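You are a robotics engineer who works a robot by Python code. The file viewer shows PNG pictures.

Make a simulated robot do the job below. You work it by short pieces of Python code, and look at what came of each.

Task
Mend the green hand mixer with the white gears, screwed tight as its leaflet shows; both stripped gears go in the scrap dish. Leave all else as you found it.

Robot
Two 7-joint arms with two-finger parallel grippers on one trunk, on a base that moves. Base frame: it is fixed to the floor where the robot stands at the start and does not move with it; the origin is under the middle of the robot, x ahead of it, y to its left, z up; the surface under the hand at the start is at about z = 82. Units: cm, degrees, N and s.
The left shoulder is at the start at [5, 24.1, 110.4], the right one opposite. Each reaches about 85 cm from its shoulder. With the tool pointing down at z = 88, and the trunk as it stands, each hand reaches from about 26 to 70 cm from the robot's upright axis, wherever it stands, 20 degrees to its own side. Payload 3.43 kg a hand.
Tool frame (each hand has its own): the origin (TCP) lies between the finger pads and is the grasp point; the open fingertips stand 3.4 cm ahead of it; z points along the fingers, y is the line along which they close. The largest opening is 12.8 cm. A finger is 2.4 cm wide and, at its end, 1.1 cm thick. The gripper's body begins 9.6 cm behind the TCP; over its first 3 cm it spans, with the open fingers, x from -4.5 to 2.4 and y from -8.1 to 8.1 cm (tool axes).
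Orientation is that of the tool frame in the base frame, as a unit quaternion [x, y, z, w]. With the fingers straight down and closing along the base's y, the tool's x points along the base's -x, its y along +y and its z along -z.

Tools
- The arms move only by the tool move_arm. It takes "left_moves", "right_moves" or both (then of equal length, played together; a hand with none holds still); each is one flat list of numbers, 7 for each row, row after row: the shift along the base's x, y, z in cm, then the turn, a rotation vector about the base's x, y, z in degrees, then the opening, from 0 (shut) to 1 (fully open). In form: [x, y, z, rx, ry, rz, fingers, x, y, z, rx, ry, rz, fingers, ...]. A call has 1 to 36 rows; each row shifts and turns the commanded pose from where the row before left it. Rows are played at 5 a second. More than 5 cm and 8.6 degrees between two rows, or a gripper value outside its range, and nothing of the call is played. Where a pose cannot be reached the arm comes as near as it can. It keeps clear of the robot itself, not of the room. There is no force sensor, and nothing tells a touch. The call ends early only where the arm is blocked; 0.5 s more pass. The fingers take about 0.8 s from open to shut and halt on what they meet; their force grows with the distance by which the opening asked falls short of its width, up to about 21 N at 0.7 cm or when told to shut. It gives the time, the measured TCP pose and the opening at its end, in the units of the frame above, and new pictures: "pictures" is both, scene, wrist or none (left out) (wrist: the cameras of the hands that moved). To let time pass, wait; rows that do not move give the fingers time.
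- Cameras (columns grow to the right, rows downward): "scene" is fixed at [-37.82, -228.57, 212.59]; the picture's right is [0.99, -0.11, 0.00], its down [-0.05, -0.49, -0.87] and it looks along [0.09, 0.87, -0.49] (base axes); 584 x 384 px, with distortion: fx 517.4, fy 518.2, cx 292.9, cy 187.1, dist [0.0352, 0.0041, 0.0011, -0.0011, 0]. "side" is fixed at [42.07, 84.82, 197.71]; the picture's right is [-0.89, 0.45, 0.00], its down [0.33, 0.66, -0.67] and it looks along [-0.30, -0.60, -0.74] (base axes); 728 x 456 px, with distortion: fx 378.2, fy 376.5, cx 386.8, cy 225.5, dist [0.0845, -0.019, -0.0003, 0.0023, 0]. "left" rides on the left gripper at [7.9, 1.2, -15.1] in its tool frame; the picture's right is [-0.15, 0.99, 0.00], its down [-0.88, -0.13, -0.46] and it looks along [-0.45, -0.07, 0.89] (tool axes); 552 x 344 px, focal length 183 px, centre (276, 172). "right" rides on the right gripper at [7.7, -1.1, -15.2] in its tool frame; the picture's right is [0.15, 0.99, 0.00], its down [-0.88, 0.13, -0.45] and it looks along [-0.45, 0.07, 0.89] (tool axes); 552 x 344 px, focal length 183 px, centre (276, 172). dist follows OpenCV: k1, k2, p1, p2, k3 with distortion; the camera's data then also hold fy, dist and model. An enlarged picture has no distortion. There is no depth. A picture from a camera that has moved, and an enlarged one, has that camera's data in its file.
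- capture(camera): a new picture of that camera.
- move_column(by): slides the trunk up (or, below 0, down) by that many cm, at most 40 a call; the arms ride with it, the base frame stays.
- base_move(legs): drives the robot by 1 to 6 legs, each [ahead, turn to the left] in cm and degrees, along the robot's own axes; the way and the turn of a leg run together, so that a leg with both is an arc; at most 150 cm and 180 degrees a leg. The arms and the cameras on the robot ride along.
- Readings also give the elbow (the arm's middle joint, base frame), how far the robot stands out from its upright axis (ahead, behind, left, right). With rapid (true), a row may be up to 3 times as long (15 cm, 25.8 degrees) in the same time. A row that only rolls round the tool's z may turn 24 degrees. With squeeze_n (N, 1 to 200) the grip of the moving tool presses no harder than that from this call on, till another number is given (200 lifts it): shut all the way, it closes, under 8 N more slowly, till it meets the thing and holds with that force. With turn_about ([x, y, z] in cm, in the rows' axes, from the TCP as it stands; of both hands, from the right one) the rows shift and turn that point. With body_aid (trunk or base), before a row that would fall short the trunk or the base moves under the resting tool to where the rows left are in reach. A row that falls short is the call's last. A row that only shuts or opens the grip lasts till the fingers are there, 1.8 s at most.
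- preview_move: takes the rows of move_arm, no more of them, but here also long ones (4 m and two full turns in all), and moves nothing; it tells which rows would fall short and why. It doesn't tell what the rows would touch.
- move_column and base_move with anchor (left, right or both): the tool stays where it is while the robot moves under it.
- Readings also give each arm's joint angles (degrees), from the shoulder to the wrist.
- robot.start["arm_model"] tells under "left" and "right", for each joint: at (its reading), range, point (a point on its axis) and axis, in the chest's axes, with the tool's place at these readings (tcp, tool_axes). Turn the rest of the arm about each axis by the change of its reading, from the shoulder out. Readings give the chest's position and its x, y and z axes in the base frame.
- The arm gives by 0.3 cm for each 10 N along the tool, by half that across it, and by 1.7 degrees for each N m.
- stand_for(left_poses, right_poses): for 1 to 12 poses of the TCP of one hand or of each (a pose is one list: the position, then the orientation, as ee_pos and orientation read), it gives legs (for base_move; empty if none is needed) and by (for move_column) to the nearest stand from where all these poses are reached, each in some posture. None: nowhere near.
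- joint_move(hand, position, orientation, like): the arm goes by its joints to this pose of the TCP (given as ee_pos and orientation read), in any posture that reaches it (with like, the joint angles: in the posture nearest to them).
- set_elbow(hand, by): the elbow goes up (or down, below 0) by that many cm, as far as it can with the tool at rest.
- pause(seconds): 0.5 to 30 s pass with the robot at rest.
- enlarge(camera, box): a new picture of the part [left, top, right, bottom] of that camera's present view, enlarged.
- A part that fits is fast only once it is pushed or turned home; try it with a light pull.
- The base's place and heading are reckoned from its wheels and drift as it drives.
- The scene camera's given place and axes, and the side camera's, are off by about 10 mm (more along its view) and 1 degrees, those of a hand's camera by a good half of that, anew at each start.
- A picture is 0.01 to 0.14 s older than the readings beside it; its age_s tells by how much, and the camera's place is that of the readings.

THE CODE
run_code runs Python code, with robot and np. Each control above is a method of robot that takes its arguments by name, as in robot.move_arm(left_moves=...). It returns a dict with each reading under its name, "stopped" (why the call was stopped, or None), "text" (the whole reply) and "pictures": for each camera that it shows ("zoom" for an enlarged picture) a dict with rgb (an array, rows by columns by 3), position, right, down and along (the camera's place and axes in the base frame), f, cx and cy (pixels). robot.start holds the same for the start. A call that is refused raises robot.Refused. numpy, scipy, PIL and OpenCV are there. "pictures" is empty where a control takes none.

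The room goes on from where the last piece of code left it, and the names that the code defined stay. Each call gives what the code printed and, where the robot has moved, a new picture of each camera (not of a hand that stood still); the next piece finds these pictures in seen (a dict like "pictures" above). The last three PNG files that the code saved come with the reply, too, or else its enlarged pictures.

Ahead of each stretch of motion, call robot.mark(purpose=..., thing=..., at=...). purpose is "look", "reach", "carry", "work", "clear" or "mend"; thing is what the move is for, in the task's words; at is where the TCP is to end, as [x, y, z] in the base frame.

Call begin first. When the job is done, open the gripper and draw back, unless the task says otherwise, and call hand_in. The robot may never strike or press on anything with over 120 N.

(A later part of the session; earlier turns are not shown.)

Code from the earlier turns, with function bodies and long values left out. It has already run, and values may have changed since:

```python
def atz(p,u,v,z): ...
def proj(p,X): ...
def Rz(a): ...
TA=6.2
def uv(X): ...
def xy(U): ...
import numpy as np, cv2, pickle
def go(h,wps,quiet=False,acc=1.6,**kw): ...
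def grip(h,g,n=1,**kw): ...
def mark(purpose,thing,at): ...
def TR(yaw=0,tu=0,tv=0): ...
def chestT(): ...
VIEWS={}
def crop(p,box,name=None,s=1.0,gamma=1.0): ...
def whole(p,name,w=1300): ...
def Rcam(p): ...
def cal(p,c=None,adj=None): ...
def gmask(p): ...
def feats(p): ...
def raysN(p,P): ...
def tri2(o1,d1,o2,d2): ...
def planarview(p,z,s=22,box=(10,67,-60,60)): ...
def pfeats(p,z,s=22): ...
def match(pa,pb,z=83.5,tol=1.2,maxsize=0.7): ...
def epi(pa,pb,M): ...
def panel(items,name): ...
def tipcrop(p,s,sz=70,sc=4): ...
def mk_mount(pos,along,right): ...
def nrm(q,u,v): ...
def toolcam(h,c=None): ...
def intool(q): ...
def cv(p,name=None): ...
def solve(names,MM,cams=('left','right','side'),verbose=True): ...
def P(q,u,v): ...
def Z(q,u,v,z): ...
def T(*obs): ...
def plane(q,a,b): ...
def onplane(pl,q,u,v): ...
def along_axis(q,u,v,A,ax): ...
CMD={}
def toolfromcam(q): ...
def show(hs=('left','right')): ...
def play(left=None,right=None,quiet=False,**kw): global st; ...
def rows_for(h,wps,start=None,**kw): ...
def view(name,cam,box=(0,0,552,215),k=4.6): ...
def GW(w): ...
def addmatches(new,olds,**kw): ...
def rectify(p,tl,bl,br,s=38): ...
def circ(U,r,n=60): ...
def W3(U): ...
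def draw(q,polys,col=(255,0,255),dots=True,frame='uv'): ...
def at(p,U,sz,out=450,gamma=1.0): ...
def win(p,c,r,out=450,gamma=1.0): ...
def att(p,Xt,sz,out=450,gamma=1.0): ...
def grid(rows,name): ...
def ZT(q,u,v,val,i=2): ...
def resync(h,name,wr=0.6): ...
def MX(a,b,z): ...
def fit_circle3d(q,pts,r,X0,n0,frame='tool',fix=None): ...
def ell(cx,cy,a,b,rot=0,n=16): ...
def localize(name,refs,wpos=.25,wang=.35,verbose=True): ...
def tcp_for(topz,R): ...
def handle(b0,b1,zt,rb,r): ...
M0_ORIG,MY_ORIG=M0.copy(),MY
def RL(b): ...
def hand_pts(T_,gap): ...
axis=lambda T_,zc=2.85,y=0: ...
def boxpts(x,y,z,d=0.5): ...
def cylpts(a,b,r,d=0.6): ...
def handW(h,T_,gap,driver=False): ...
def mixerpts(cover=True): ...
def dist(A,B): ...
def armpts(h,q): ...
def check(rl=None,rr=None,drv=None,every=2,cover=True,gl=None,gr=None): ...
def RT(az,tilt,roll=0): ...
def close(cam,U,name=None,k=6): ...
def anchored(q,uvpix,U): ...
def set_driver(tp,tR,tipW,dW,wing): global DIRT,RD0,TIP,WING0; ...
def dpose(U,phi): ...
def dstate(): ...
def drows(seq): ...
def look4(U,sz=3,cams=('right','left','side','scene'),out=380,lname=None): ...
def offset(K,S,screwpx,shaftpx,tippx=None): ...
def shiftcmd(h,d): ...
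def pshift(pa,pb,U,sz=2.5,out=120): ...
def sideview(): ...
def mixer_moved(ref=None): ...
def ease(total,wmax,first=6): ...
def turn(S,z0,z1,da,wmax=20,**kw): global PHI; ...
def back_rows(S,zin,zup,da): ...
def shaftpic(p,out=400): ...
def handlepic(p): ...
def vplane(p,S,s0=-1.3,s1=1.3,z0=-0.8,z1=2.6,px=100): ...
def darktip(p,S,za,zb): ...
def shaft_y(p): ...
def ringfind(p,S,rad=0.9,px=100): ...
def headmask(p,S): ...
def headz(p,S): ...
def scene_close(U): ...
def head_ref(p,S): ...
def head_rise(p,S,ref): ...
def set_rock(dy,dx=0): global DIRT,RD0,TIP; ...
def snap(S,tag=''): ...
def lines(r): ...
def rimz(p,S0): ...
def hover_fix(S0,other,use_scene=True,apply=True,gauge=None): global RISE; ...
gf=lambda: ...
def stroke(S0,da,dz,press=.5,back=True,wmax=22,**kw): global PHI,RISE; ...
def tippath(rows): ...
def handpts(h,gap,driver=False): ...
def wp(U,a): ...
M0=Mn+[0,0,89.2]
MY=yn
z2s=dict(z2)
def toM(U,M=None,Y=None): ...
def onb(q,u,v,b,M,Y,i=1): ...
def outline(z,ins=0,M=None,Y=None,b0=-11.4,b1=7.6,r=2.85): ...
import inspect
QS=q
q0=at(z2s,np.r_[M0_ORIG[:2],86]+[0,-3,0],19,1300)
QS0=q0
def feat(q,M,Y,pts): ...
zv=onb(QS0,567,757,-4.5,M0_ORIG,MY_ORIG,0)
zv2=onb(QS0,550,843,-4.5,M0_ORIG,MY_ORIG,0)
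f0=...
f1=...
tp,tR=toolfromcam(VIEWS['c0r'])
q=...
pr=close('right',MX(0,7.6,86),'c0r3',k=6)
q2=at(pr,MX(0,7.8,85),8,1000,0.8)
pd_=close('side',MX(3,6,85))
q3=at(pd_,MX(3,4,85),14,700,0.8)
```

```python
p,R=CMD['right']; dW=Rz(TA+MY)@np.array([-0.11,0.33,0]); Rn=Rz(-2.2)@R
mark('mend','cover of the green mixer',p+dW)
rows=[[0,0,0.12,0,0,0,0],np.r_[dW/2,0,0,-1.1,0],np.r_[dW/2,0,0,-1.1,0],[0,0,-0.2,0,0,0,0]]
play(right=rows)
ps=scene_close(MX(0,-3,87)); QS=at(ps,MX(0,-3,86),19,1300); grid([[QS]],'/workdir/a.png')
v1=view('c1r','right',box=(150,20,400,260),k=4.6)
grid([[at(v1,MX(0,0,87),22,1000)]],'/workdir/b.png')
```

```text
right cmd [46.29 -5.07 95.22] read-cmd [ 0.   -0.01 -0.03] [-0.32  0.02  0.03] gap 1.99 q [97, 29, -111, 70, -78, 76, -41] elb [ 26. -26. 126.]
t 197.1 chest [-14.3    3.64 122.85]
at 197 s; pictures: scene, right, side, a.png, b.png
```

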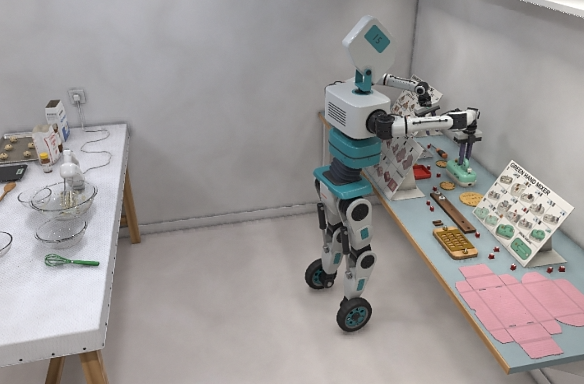

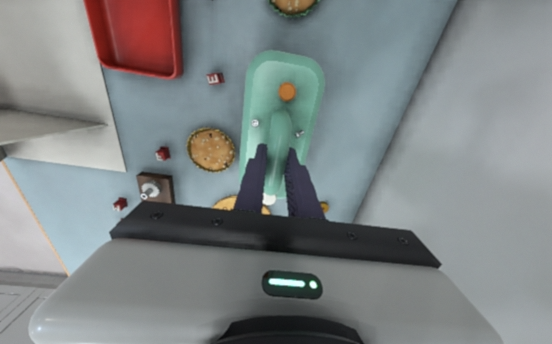

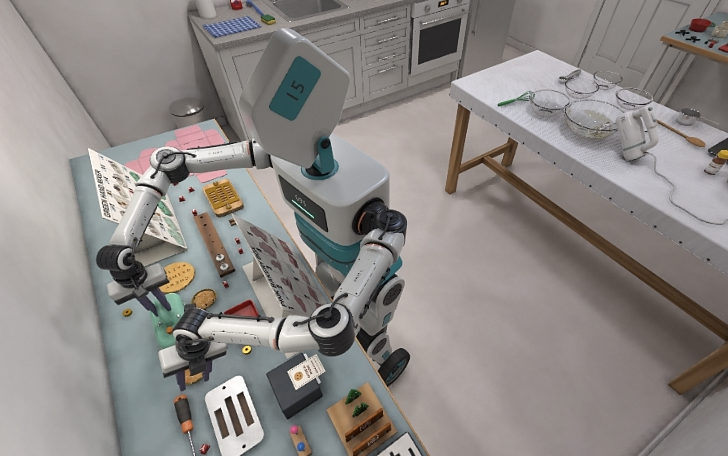

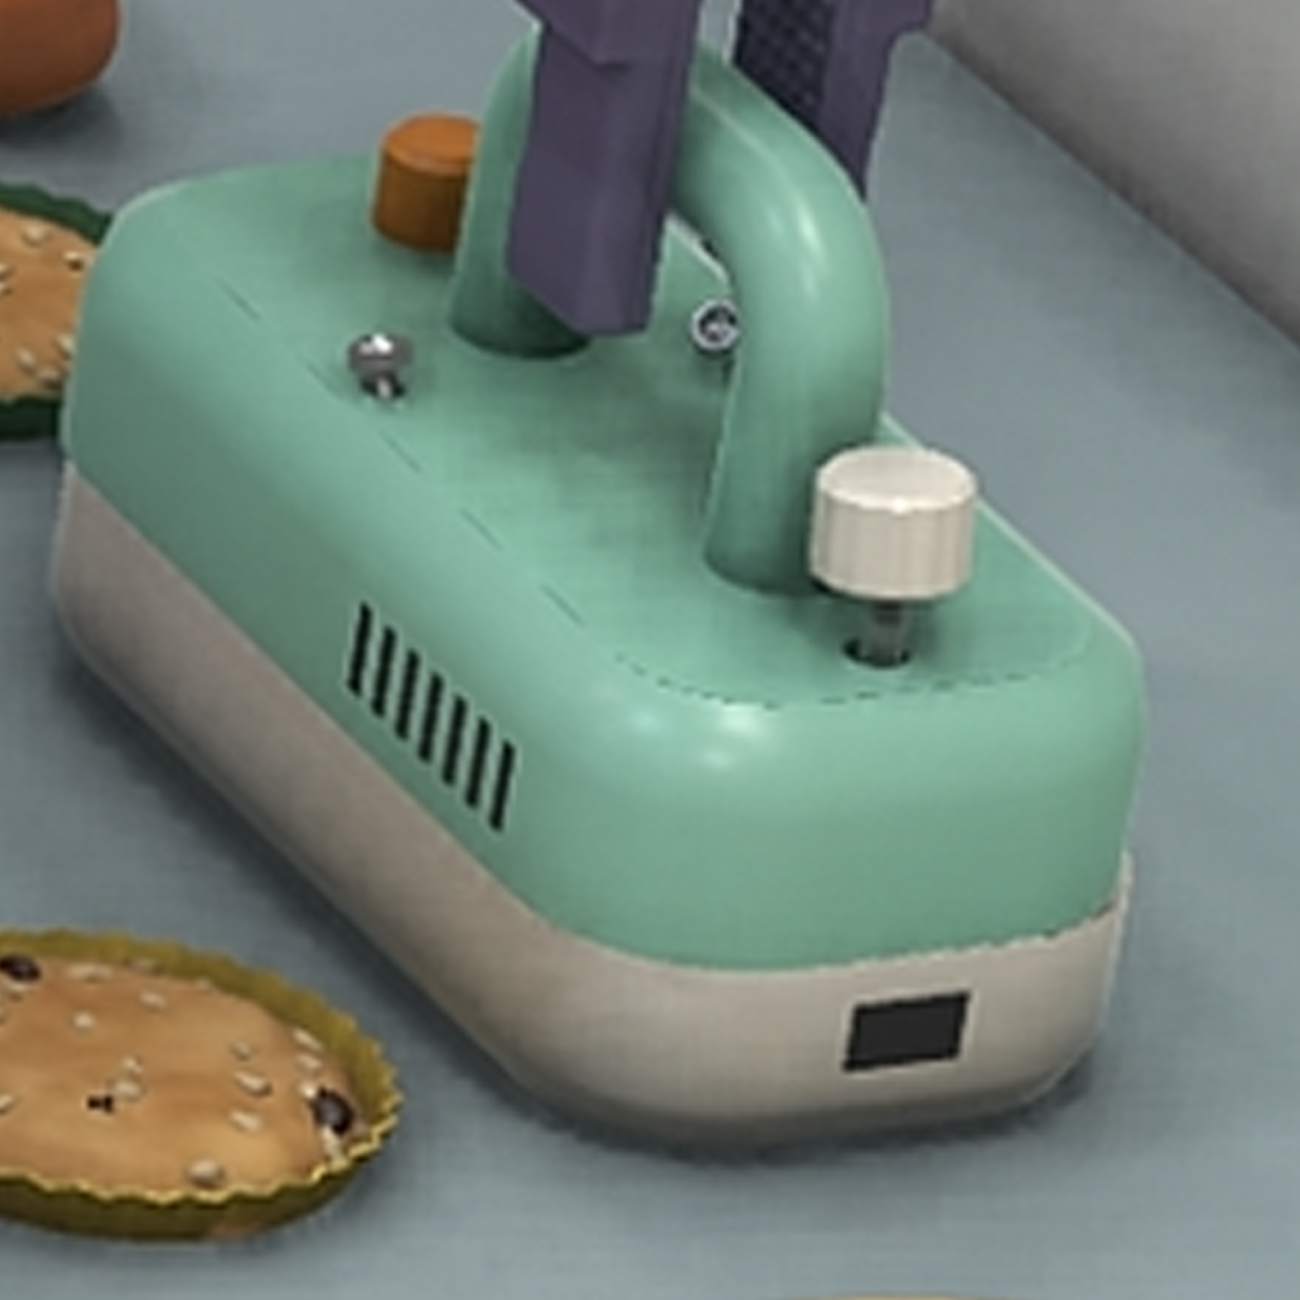

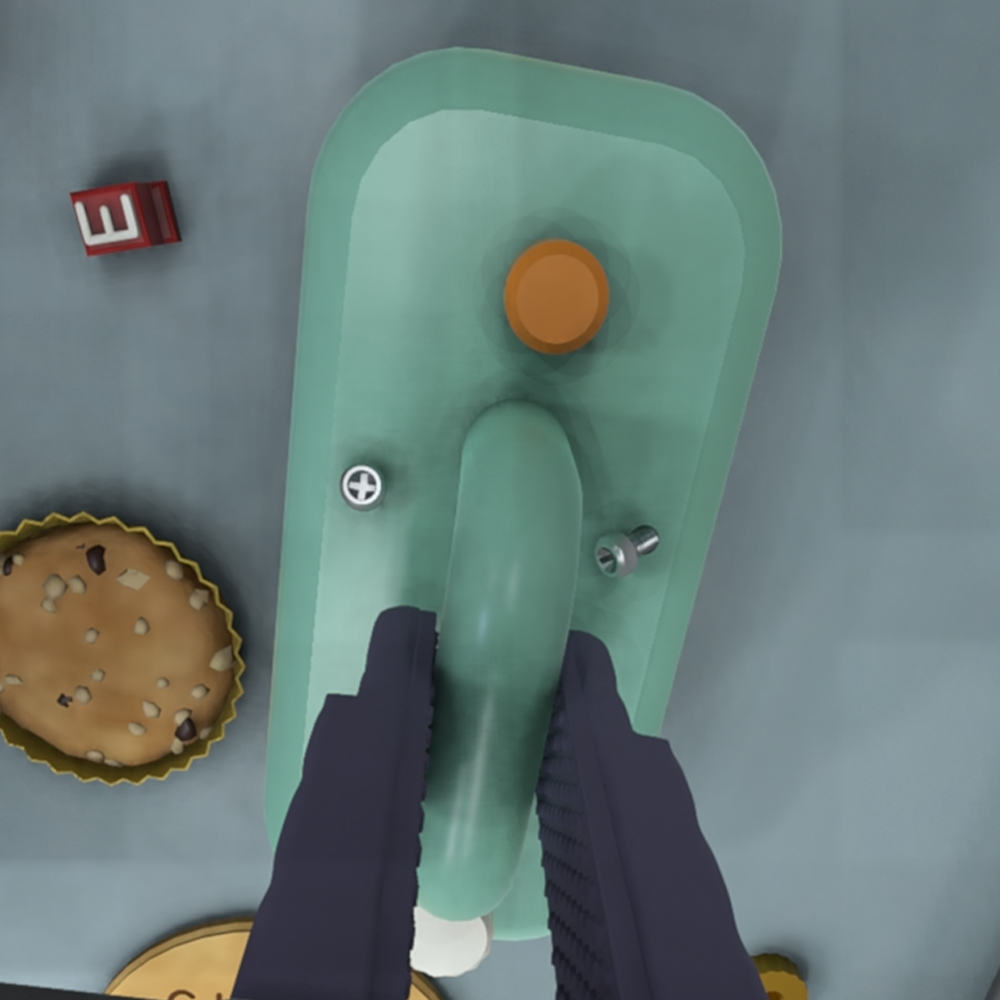

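```python
lib12='''
def cq(q):
    """the hand camera at the commanded pose"""
    p,R=q['cmd']; t=intool(q); r=dict(t); r.update(position=p+R@t['position'],right=R@t['right'],down=R@t['down'],along=R@t['along'],cal=True); return r
def ZC(q,u,v,z): return uv(atz(cq(q),u,v,z))
def TIPZ(U,R,d=3.4,x=0): 
    """TCP for fingertips' middle at U"""
    return xy(U)-R@np.array([x,0,d])
def scene_at(U,sz,out=450,gamma=1.0): return at(scene_close(U),U,sz,out,gamma)
def side_at(U,sz,out=450,gamma=1.0): return at(close('side',U),U,sz,out,gamma)
def hand_at(h,U,sz,out=450,gamma=1.0,k=6): return at(cq(close(h,U,None,k)),U,sz,out,gamma)
'''
open('/workdir/lib12.py','w').write(lib12); exec(lib12)
q=at(VIEWS['c1r'],MX(0,0,87),22,1000)
for nm,px_,z_ in (('near',(362,486),89.6),('farhole',(645,538),88.82),('farhead',(607,560),89.4),('orange',(557,298),90.6)):
    print(nm,Z(q,*px_,z_),ZC(q,*px_,z_),toM(ZC(q,*px_,z_)))
A=hand_at('right',MX(2.9,0.2,89),3,500); B=hand_at('right',MX(-2.9,0.2,89),3,500)
grid([[A,B],[side_at(MX(2.9,0.2,89),4,500),side_at(MX(-2.9,0.2,89),4,500)]],'/workdir/a.png'); KF=A;KN=B
```

```text
near [43.44 -2.54 89.6 ] [43.43 -2.34 89.6 ] [-2.84  0.79 89.6 ]
farhole [49.29 -2.87 88.82] [49.28 -2.66 88.82] [ 2.99  0.2  88.82]
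farhead [48.51 -3.29 89.4 ] [48.5  -3.08 89.4 ] [ 2.19 -0.19 89.4 ]
orange [46.48  1.44 90.6 ] [46.46  1.64 90.6 ] [ 0.38  4.62 90.6 ]
at 197 s; pictures: a.png
```

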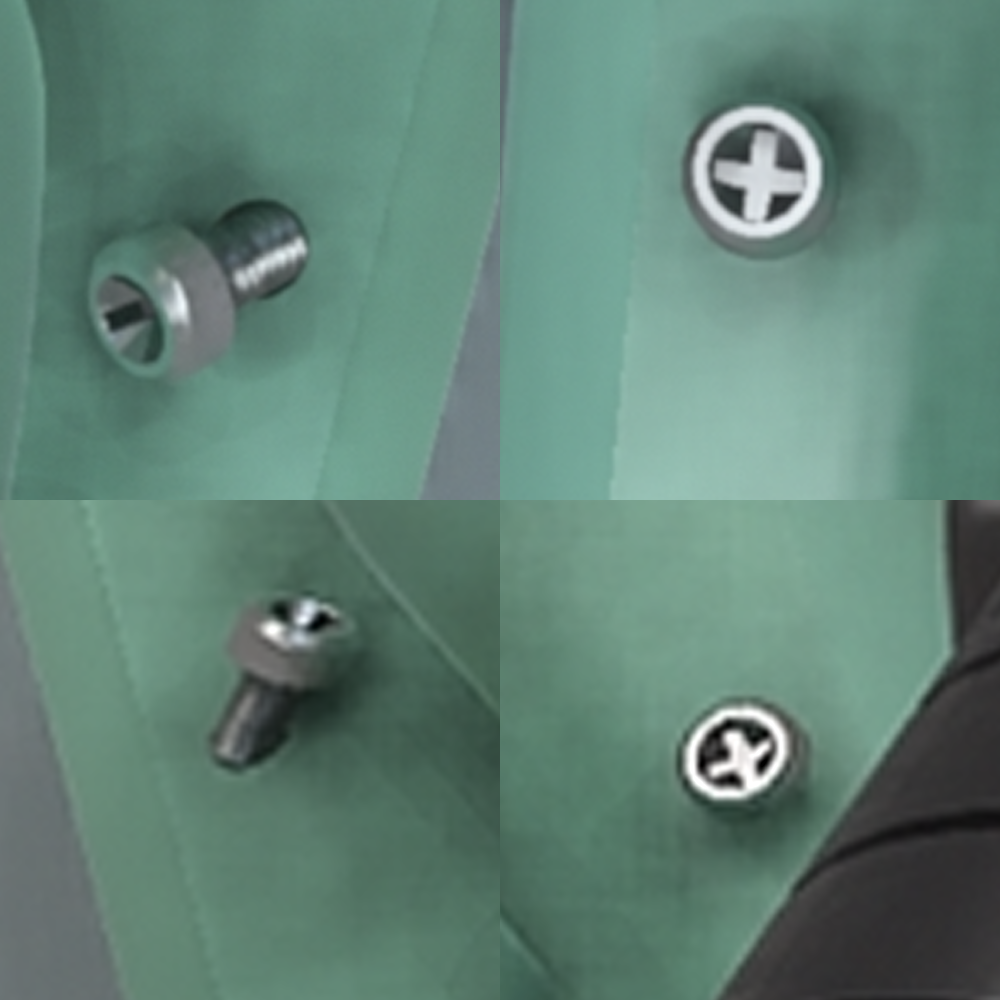

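```python
p,R=CMD['right']; dW=Rz(TA)@np.array([0.07,-0.09,0])
mark('mend','cover of the green mixer',p+dW)
play(right=[[0,0,0.18,0,0,0,0],np.r_[dW,0,0,0.3,0],[0,0,-0.12,0,0,0,0]],quiet=True)
M0=np.array([46.42,-2.85,89.2]); MY=0.8
p,R=CMD['right']
Rn=TR(MY); tgt=TIPZ(MX(-2.9,0.1,91.0),Rn)
mark('reach','near screw of the green mixer',TIPZ(MX(-2.9,0.1,89.15),Rn))
grip('right',GW(3.8),quiet=True)
rows=rows_for('right',[dict(p=p+[0,0,3.9],b=0.8),dict(p=tgt+[0,0,4.9],R=Rn,g=GW(2.0),b=1.0,w=8.4),dict(p=tgt,v=2.5)])
print(len(rows)); check(rr=rows,every=3)
```

```text
16
0 L [ 42.  25. 100.] R [46. -5. 96.] L-R 11.0 leaflets 15.1 13.0 mixer 21.7 0.8 q7 132 -41
3 L [ 42.  25. 100.] R [46. -5. 99.] L-R 10.7 leaflets 15.1 13.7 mixer 21.7 1.1 q7 132 -56
6 L [ 42.  25. 100.] R [45. -4. 99.] L-R 10.8 leaflets 15.1 13.6 mixer 21.7 1.1 q7 132 -78
9 L [ 42.  25. 100.] R [44. -3. 99.] L-R 13.6 leaflets 15.1 13.5 mixer 21.7 1.2 q7 132 -100
12 L [ 42.  25. 100.] R [44. -3. 99.] L-R 12.5 leaflets 15.1 13.4 mixer 21.7 1.7 q7 132 -121
15 L [ 42.  25. 100.] R [44. -3. 94.] L-R 13.9 leaflets 15.1 12.1 mixer 21.7 0.7 q7 132 -124
at 199 s; pictures: scene, right, side
```

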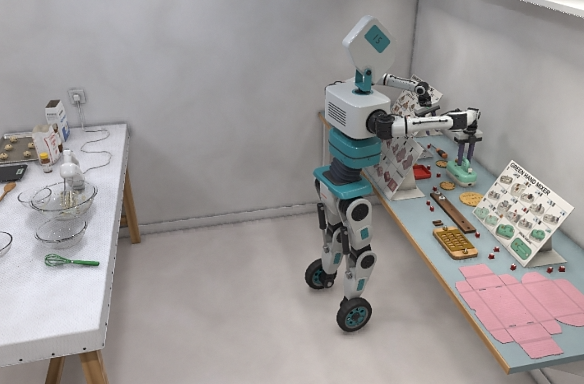

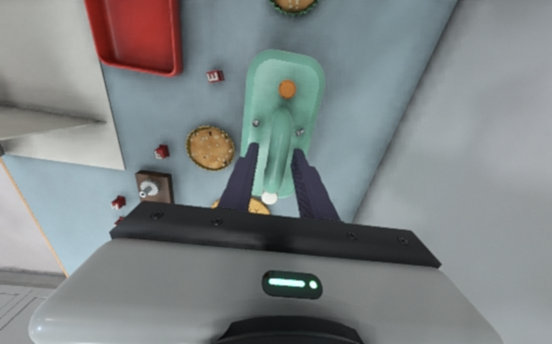

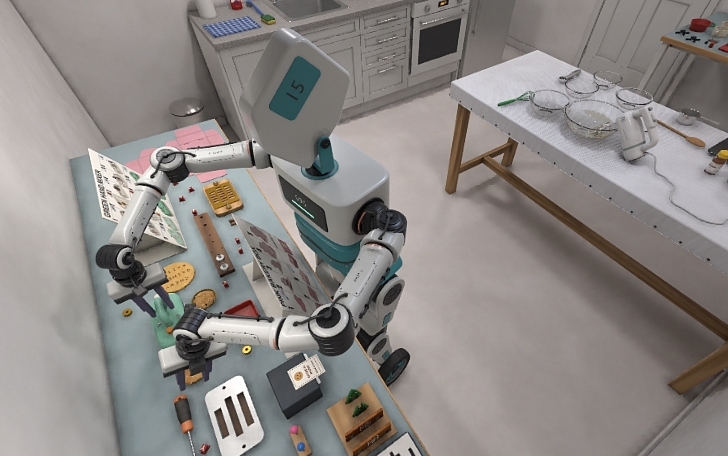

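```python
rows[:5,6]=GW(3.8)
play(right=rows)
v1=view('c2r','right',box=(130,20,430,260),k=4.6)
S=MX(-2.9,0.1,89.5)
A=hand_at('right',S,5,600); KA=A
grid([[A,scene_at(S+[0,0,1],7,600)],[side_at(S+[0,0,1],7,600),scene_at(MX(0,-3,86),19,600)]],'/workdir/a.png')
whole(v1,'/workdir/b.png',1100)
```

```text
right cmd [43.52 -2.79 94.4 ] read-cmd [ 0.02 -0.27  0.11] [-0.01 -0.11 -0.  ] gap 2.01 q [93, 30, -106, 76, -84, 77, -124] elb [ 26. -27. 124.]
t 202.5 chest [-14.21   3.76 123.29]
at 203 s; pictures: scene, right, side, a.png, b.png
```

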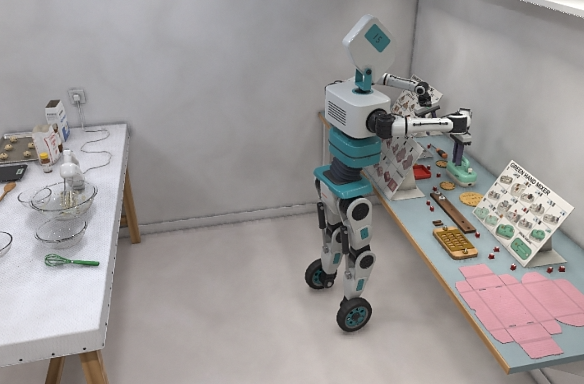

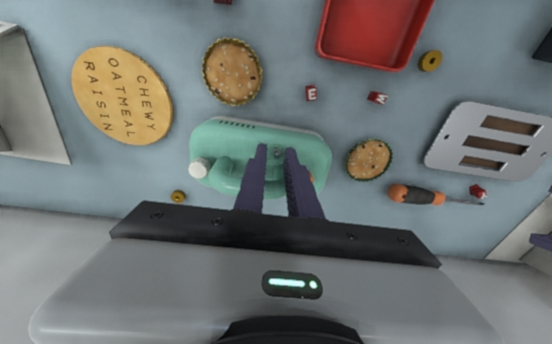

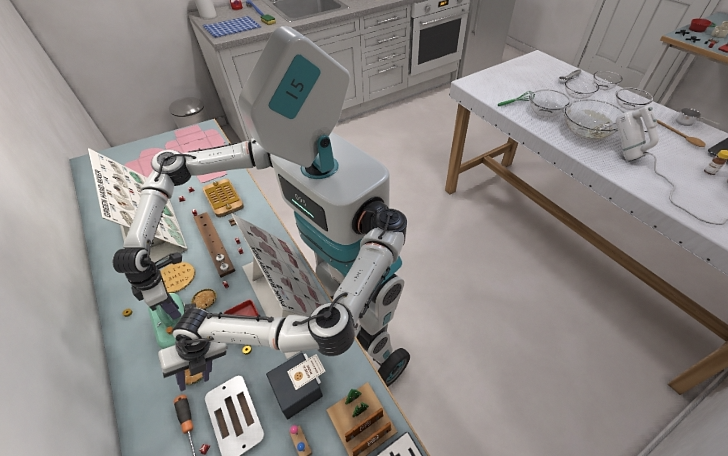

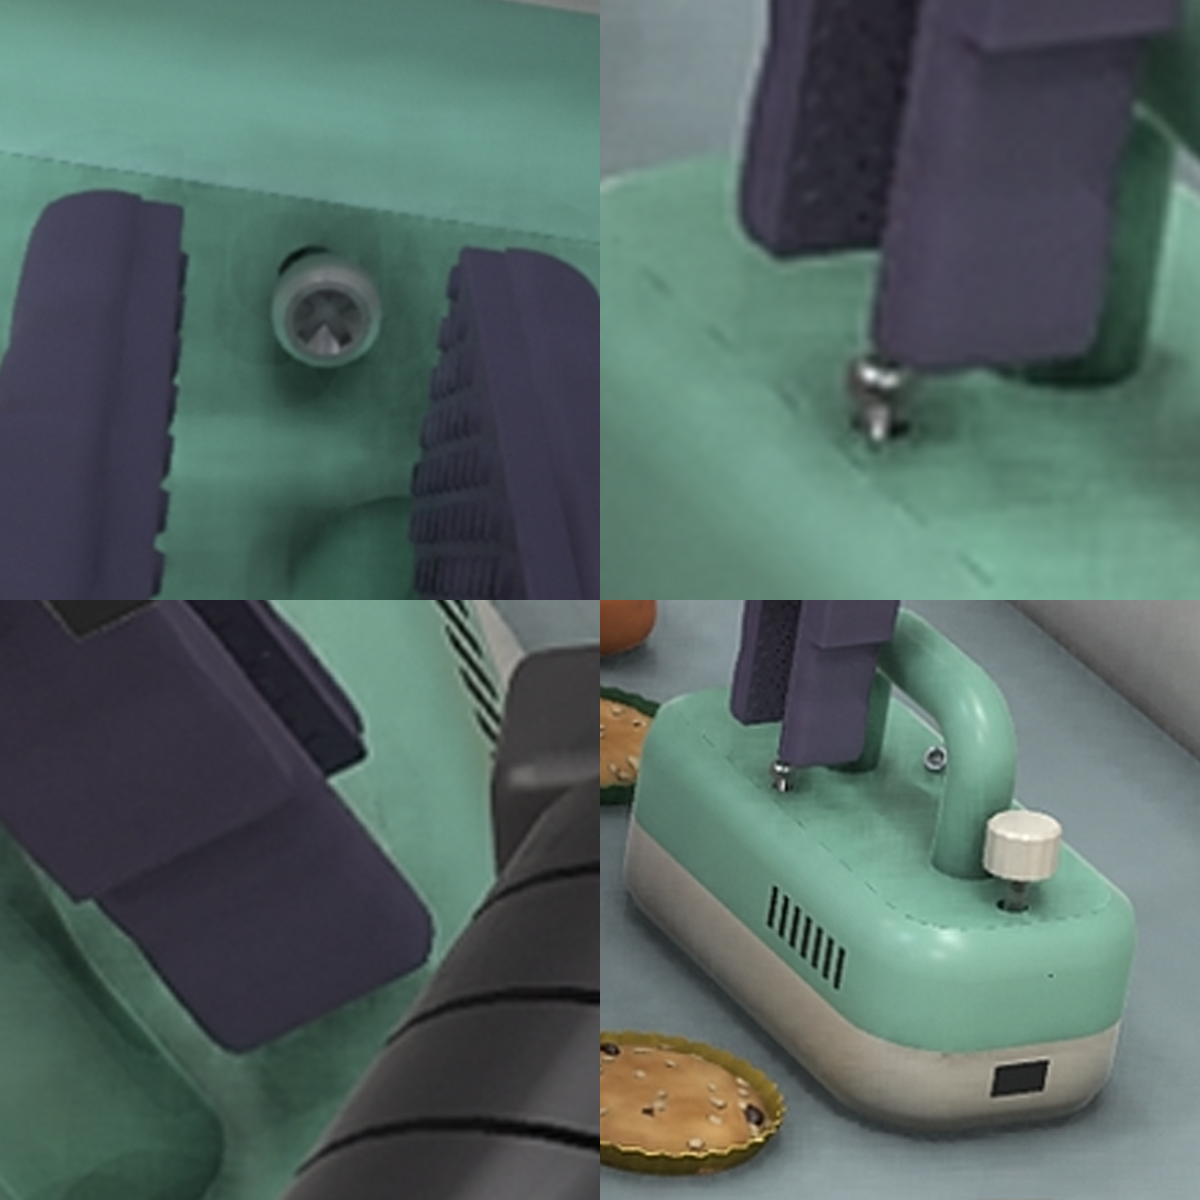

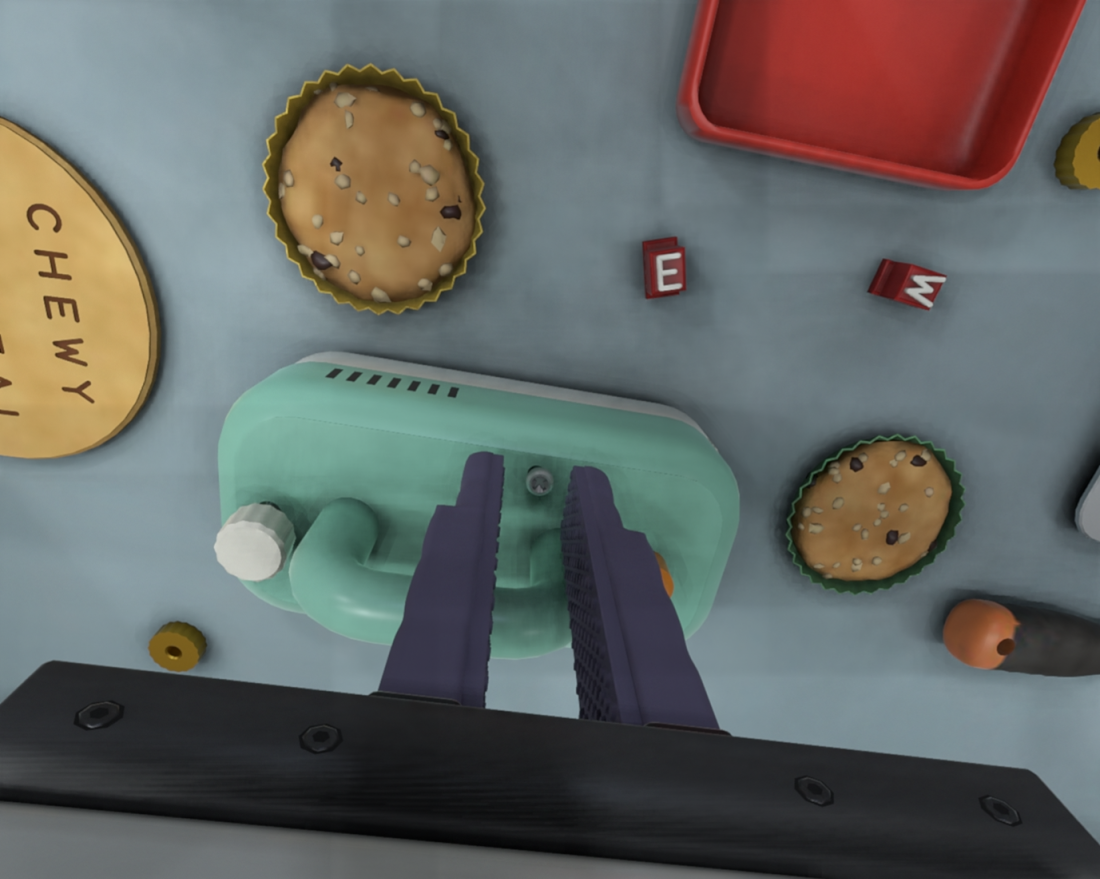

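```python
hd=ZC(KA,325,318,89.6); ho=ZC(KA,312,277,88.82); print(hd,ho)
p,R=CMD['right']; c_=np.r_[hd[0],(hd[1]+ho[1])/2,89.08]
tgt=TIPZ(c_,R); print(uv(tgt))
go('right',[dict(p=tgt,v=1.2)],quiet=True)
grip('right',0,squeeze_n=8)
S=c_+[0,0,.4]
A=hand_at('right',S,4,600); KA2=A
grid([[A,scene_at(S+[0,0,.5],7,600)]],'/workdir/a.png')
```

```text
[43.6  -2.57 89.6 ] [43.55 -2.67 88.82]
[43.6  -2.62 92.48]
right cmd [43.6  -2.62 92.48] read-cmd [-0.16 -0.2   0.14] [ 0.11 -0.12  0.22] gap 0.85 q [92, 30, -106, 75, -85, 76, -124] elb [ 26. -26. 124.]
t 204.5 chest [-14.23   3.78 123.29]
at 205 s; pictures: scene, right, side, a.png
```

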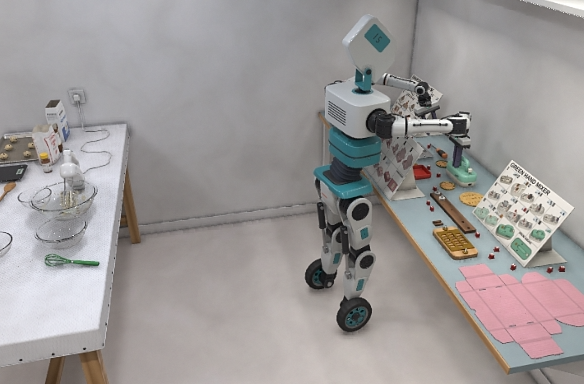

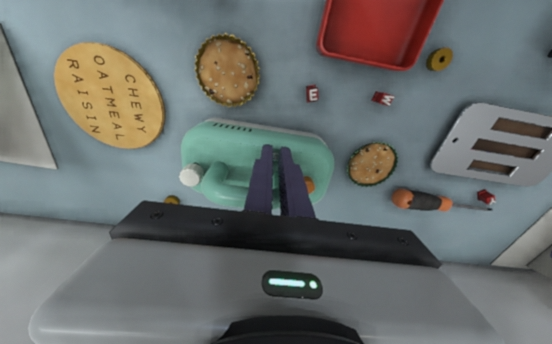

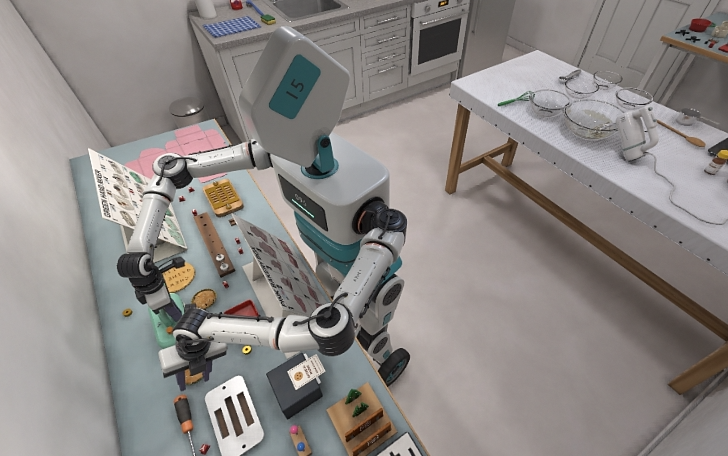

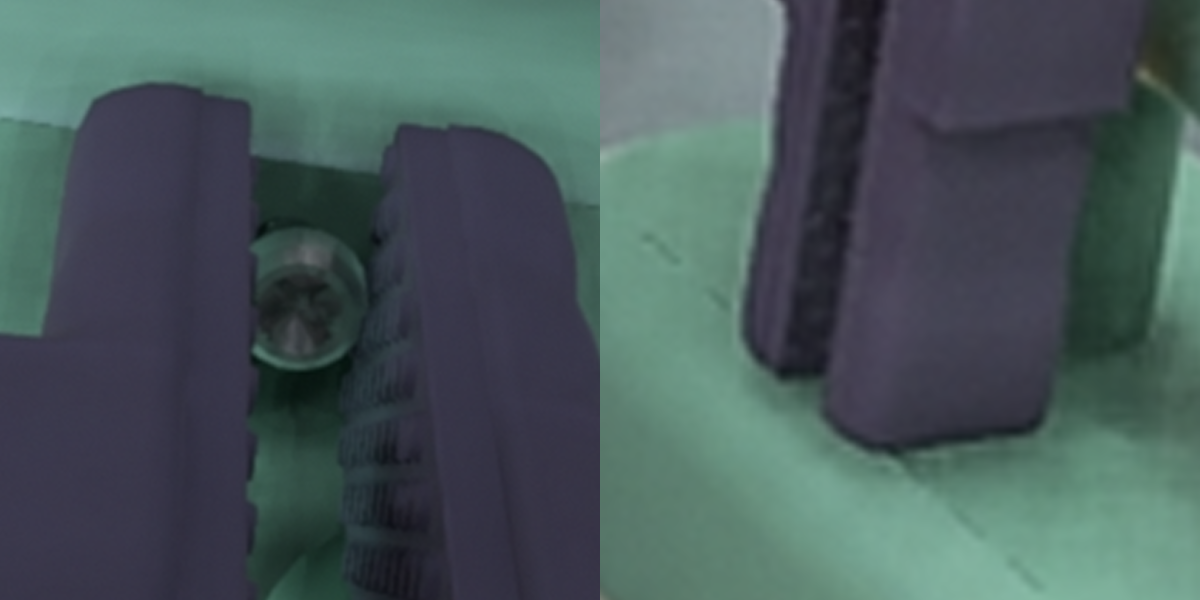

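```python
print(ZT(KA2,303,305,3.0))
U=np.array([26.6,-33,83.9])
best=[]
for n_,v_ in VIEWS.items():
    c=cv(v_); a,b=proj(c,xy(U)); H_,W_=v_['rgb'].shape[:2]; d=(xy(U)-c['position'])@c['along']
    if 0<a<W_ and 0<b<H_ and d>0: best.append((round(c['f']/d,1),n_,v_['stand']))
print(sorted(best)[::-1])
ims=[at(VIEWS[n_],U,22,600) for _,n_,_ in sorted(best)[::-1][:3]]+[side_at(U,22,600)]
grid([ims[:2],ims[2:]],'/workdir/a.png'); RK=ims
p,R=CMD['right']; Rn=TR(-20); tgt=TIPZ([26.6,-33.5,87.4],Rn)
rows=rows_for('right',[dict(p=p+[0,0,2.0],v=1.5,b=0.8),dict(p=xy([38,-11,96]),b=4),dict(p=tgt+[0,0,3],R=Rn,b=2.5),dict(p=tgt,v=2.5)])
print(len(rows)); check(rr=rows,every=3,gr=0.85)
```

```text
[-0.03  0.03  3.  ]
[(np.float64(29.5), 'R6', 2), (np.float64(28.5), 'R8', 2), (np.float64(24.6), 'R10', 2), (np.float64(21.4), 'c1r', 2), (np.float64(20.7), 'R2', 2), (np.float64(17.9), 'R1', 2), (np.float64(15.3), 'R14', 2), (np.float64(15.2), 'R0', 1), (np.float64(14.2), 'c0r', 2), (np.float64(14.2), 'S7', 2), (np.float64(14.2), 'S1', 1), (np.float64(14.1), 'S2', 2), (np.float64(13.6), 'L0', 1), (np.float64(13.2), 'L7', 2), (np.float64(12.9), 'L9', 2), (np.float64(12.8), 'R12', 2), (np.float64(12.2), 'L10', 2)]
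13
0 L [ 42.  25. 100.] R [44. -3. 94.] L-R 14.2 leaflets 15.1 11.8 mixer 21.7 0.6 q7 133 -124
3 L [ 42.  25. 100.] R [39. -9. 96.] L-R 18.9 leaflets 15.1 11.6 mixer 21.7 5.0 q7 133 -120
6 L [ 42.  25. 100.] R [ 34. -19.  95.] L-R 28.7 leaflets 15.1 6.4 mixer 21.7 10.3 q7 133 -117
9 L [ 42.  25. 100.] R [ 29. -30.  94.] L-R 39.3 leaflets 15.1 9.8 mixer 21.7 19.5 q7 133 -121
12 L [ 42.  25. 100.] R [ 27. -34.  91.] L-R 43.6 leaflets 15.1 9.5 mixer 21.7 22.9 q7 133 -123
at 205 s; pictures: a.png
```

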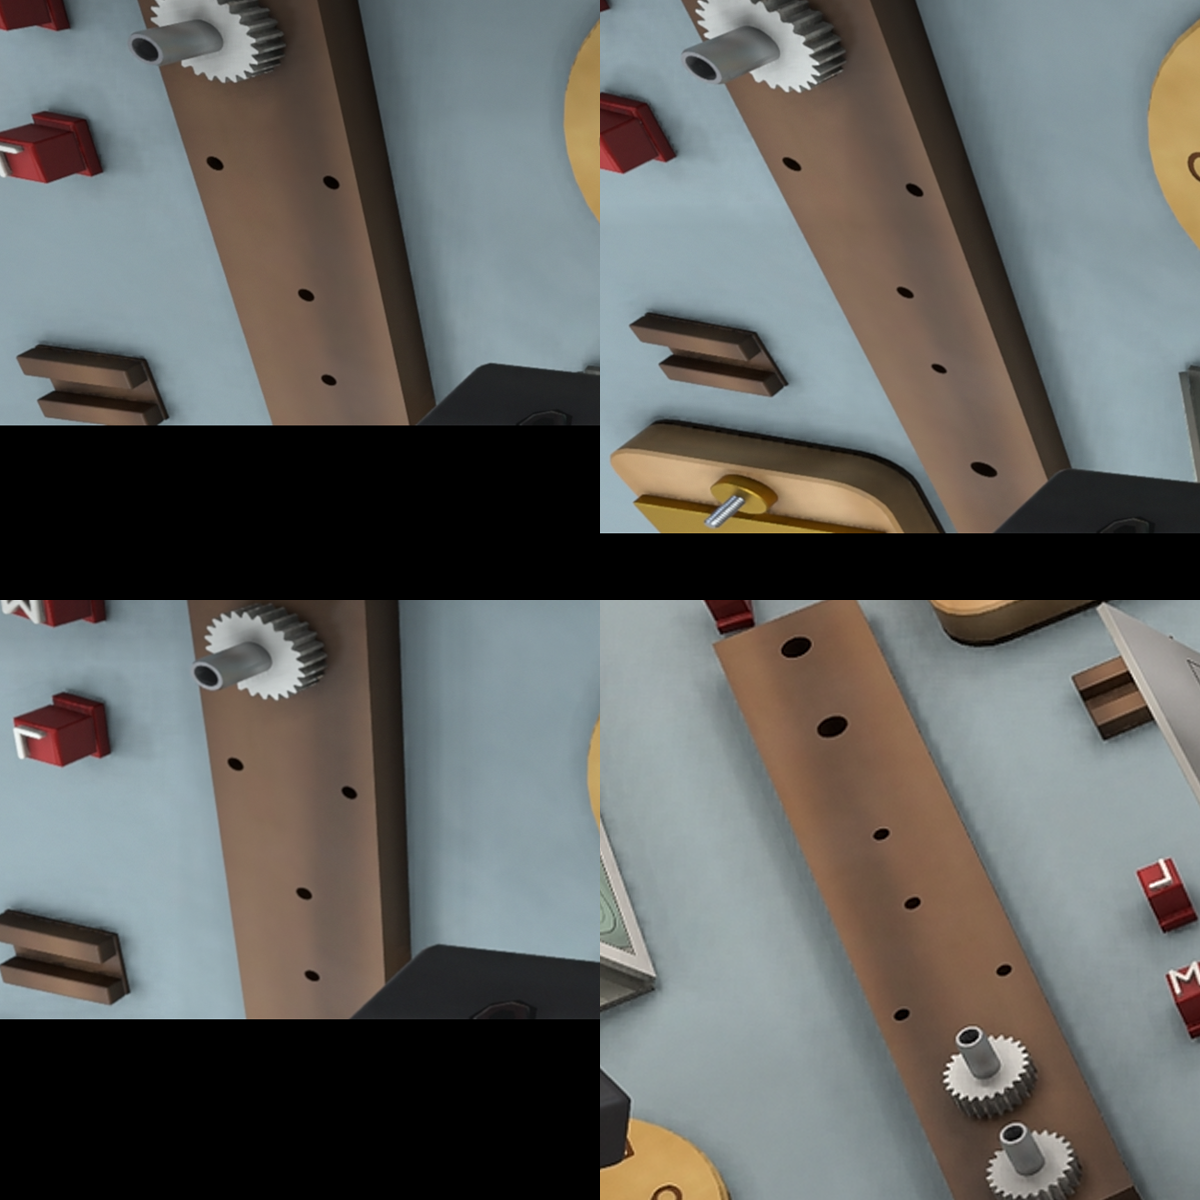

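```python
obs={'ejA':[(215,163),(192,164),(235,164),(404,370)],'ejB':[(331,183),(314,190),(349,193),(302,415)],'s1':[(306,295),(305,292),(304,293),(312,303)],'s2':[(329,380),(339,368),(312,375),(281,234)]}
RACK={}
for k_,v_ in obs.items():
    RACK[k_],e_=T(*[(RK[i],*v_[i]) for i in range(4)]); print(k_,RACK[k_],e_)
print(Z(RK[3],232,127,83.9),Z(RK[3],196,47,83.9))
p,R=CMD['right']; Rn=TR(-20); H1=RACK['s1']; tgt=TIPZ(H1+[0,0,3.4],Rn)
mark('carry','near screw to the rack',TIPZ(H1+[0,0,.3],Rn))
go('right',[dict(p=p+[0,0,2.0],v=1.2,b=0.8),dict(p=xy([38,-11,96]),b=4),dict(p=tgt+[0,0,3],R=Rn,b=2.5),dict(p=tgt,v=2.5)])
S=H1+[0,0,1.7]
A=hand_at('right',S,5,600); KA3=A
grid([[A,scene_at(S+[0,0,.5],7,600)],[side_at(S+[0,0,.5],7,600),side_at(MX(0,0,89),12,600)]],'/workdir/a.png')
```

```text
ejA [ 24.43 -28.22  83.28] [0.01, 0.014, 0.014, 0.01]
ejB [ 28.13 -28.23  83.28] [0.013, 0.008, 0.014, 0.023]
s1 [ 26.3 -33.2  83.3] [0.009, 0.02, 0.012, 0.021]
s2 [ 26.28 -37.22  83.28] [0.01, 0.021, 0.016, 0.023]
[ 26.27 -43.03  83.9 ] [ 26.25 -48.04  83.9 ]
right cmd [ 26.3 -33.2  90.1] read-cmd [ 0.02 -0.12 -0.09] [-0.11  0.03  0.13] gap 0.84 q [94, 94, -112, 117, -99, 74, -123] elb [  2. -49. 122.]
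t 207.5 chest [-14.21   3.73 123.18]
at 208 s; pictures: scene, right, side, a.png
```

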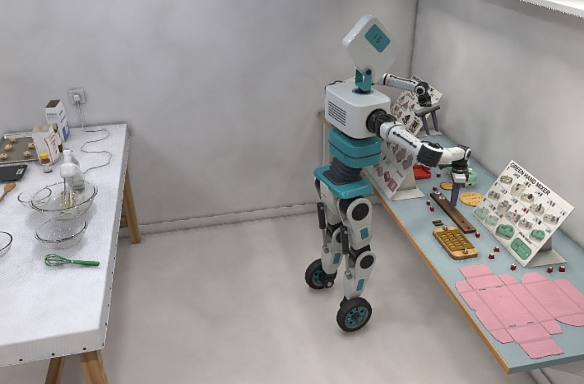

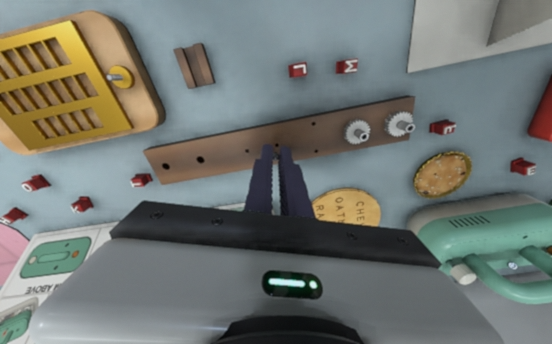

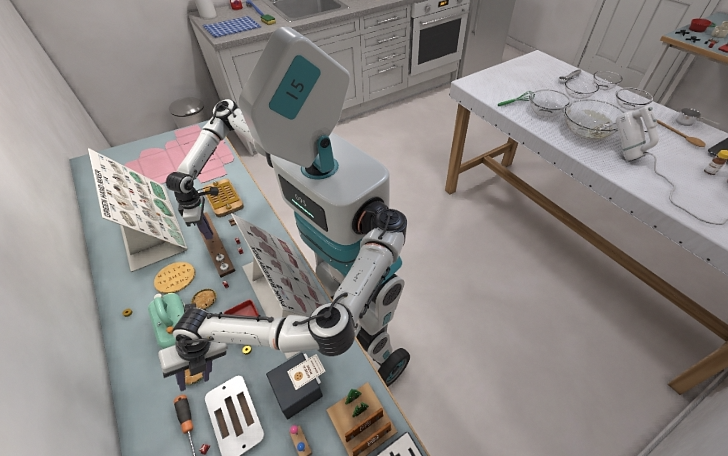

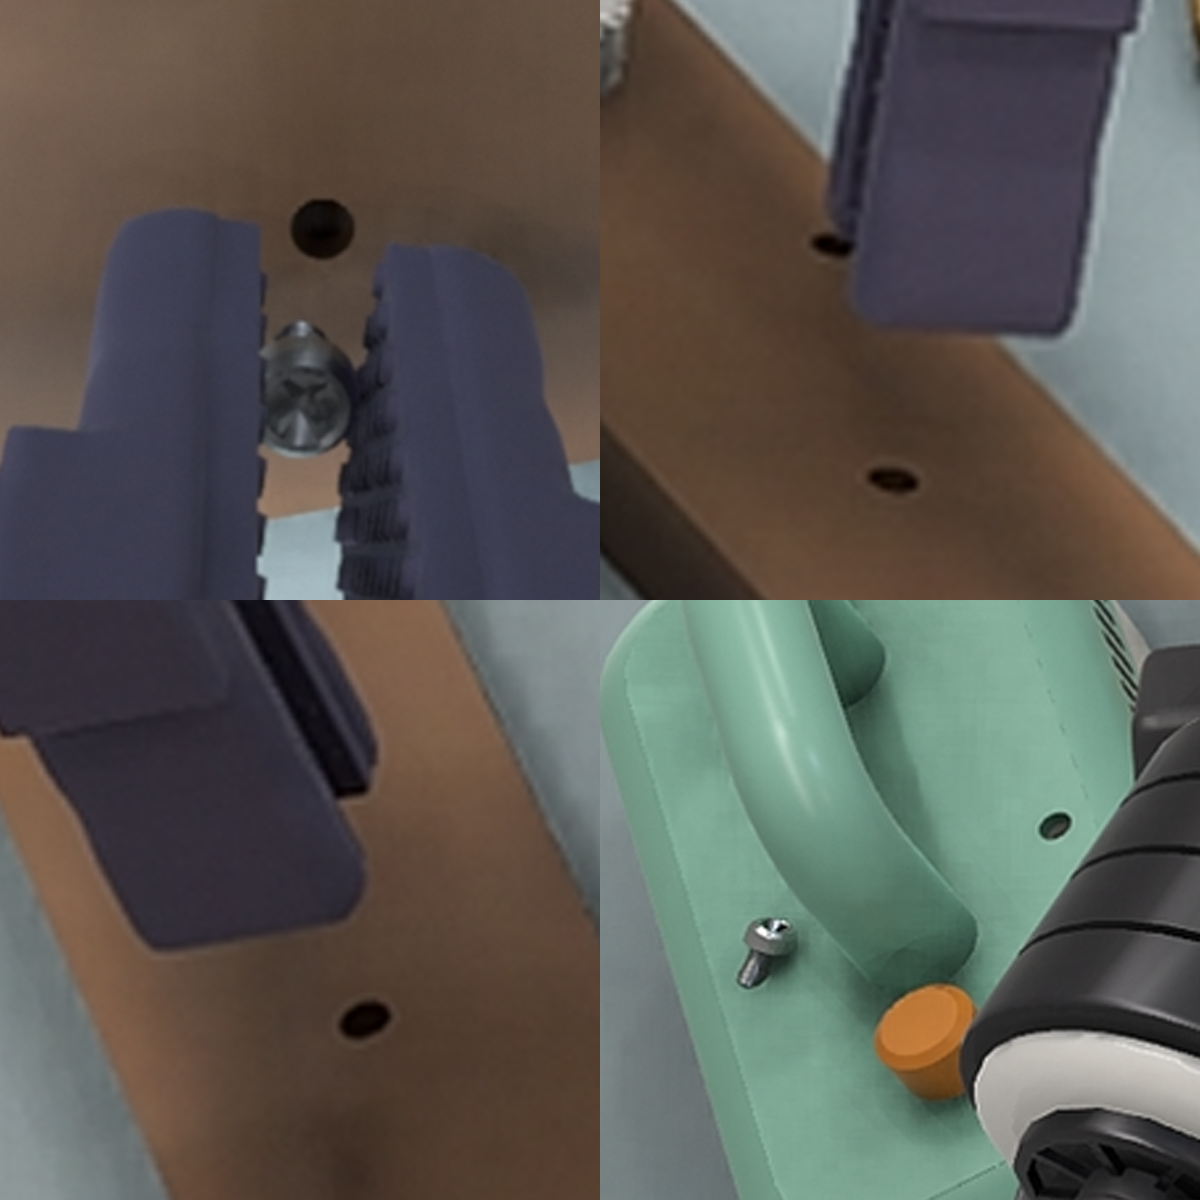

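```python
pz=close('right',xy([0,0,0])*0+uv(CMD['right'][0]+CMD['right'][1]@[0,0,3.4]),None,6)
def ring3(c,n,r,N=40):
    n=np.array(n,float)/np.linalg.norm(n); e1=np.cross(n,[.31,.9,.1]); e1/=np.linalg.norm(e1); e2=np.cross(n,e1); t=np.linspace(0,2*np.pi,N,endpoint=False)
    return np.array(c)+r*(np.outer(np.cos(t),e1)+np.outer(np.sin(t),e2))
def screwrings(top,d):
    d=np.array(d,float)/np.linalg.norm(d); top=np.array(top,float)
    return [ring3(top,d,.27),ring3(top+.14*d,d,.45),ring3(top+.36*d,d,.45),ring3(top+1.06*d,d,.25)]
q=att(pz,[0,0,3.3],2.0,600,0.7); KS=q
top=ZT(KA3,305,408,2.95); print(top)
grid([[q,draw(q,screwrings(top,[0,0,1]),frame='tool')]],'/workdir/a.png')
print(ZC(KA3,323,228,83.3))
```

```text
[-0.06  0.03  2.95]
[ 26.3  -32.98  83.3 ]
at 208 s; pictures: a.png
```

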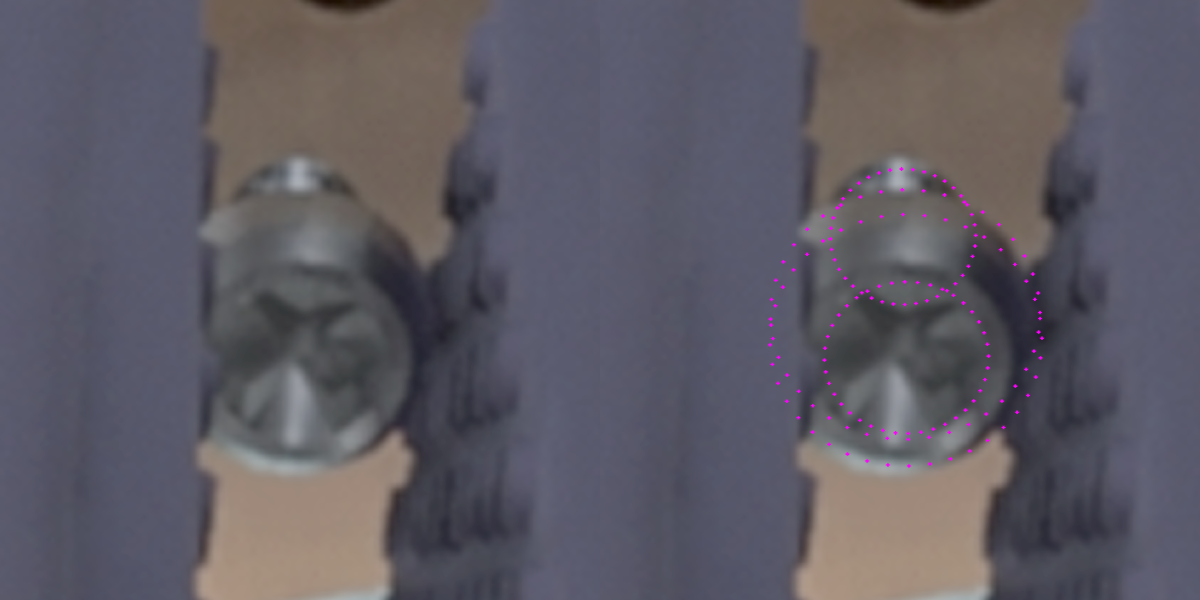

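```python
p,R=CMD['right']; CMD['right']=(p+Rz(TA)@[0,-0.2,0],R); p,R=CMD['right']
H1=np.array([26.3,-33.18,83.3]); tipT=np.array([-0.02,0.01,4.0])
t1=xy(H1+[0,0,0.6])-R@tipT; t2=xy(H1+[0,0,-0.33])-R@tipT
go('right',[dict(p=t1,v=2,b=.2),dict(p=t2,v=.4)])
pz=close('right',uv(CMD['right'][0]+CMD['right'][1]@[0,0,3.4]),None,6)
q=att(pz,[0,0,3.3],2.0,600,0.7)
grid([[KS,q],[scene_at(H1+[0,0,.5],7,600),side_at(H1+[0,0,.5],7,600)]],'/workdir/a.png')
```

```text
right cmd [ 26.28 -33.18  86.97] read-cmd [ 0.04 -0.07  0.09] [-0.11  0.03  0.13] gap 0.84 q [90, 91, -115, 116, -101, 68, -121] elb [  4. -49. 122.]
t 208.8 chest [-14.22   3.74 123.18]
at 209 s; pictures: scene, right, side, a.png
```

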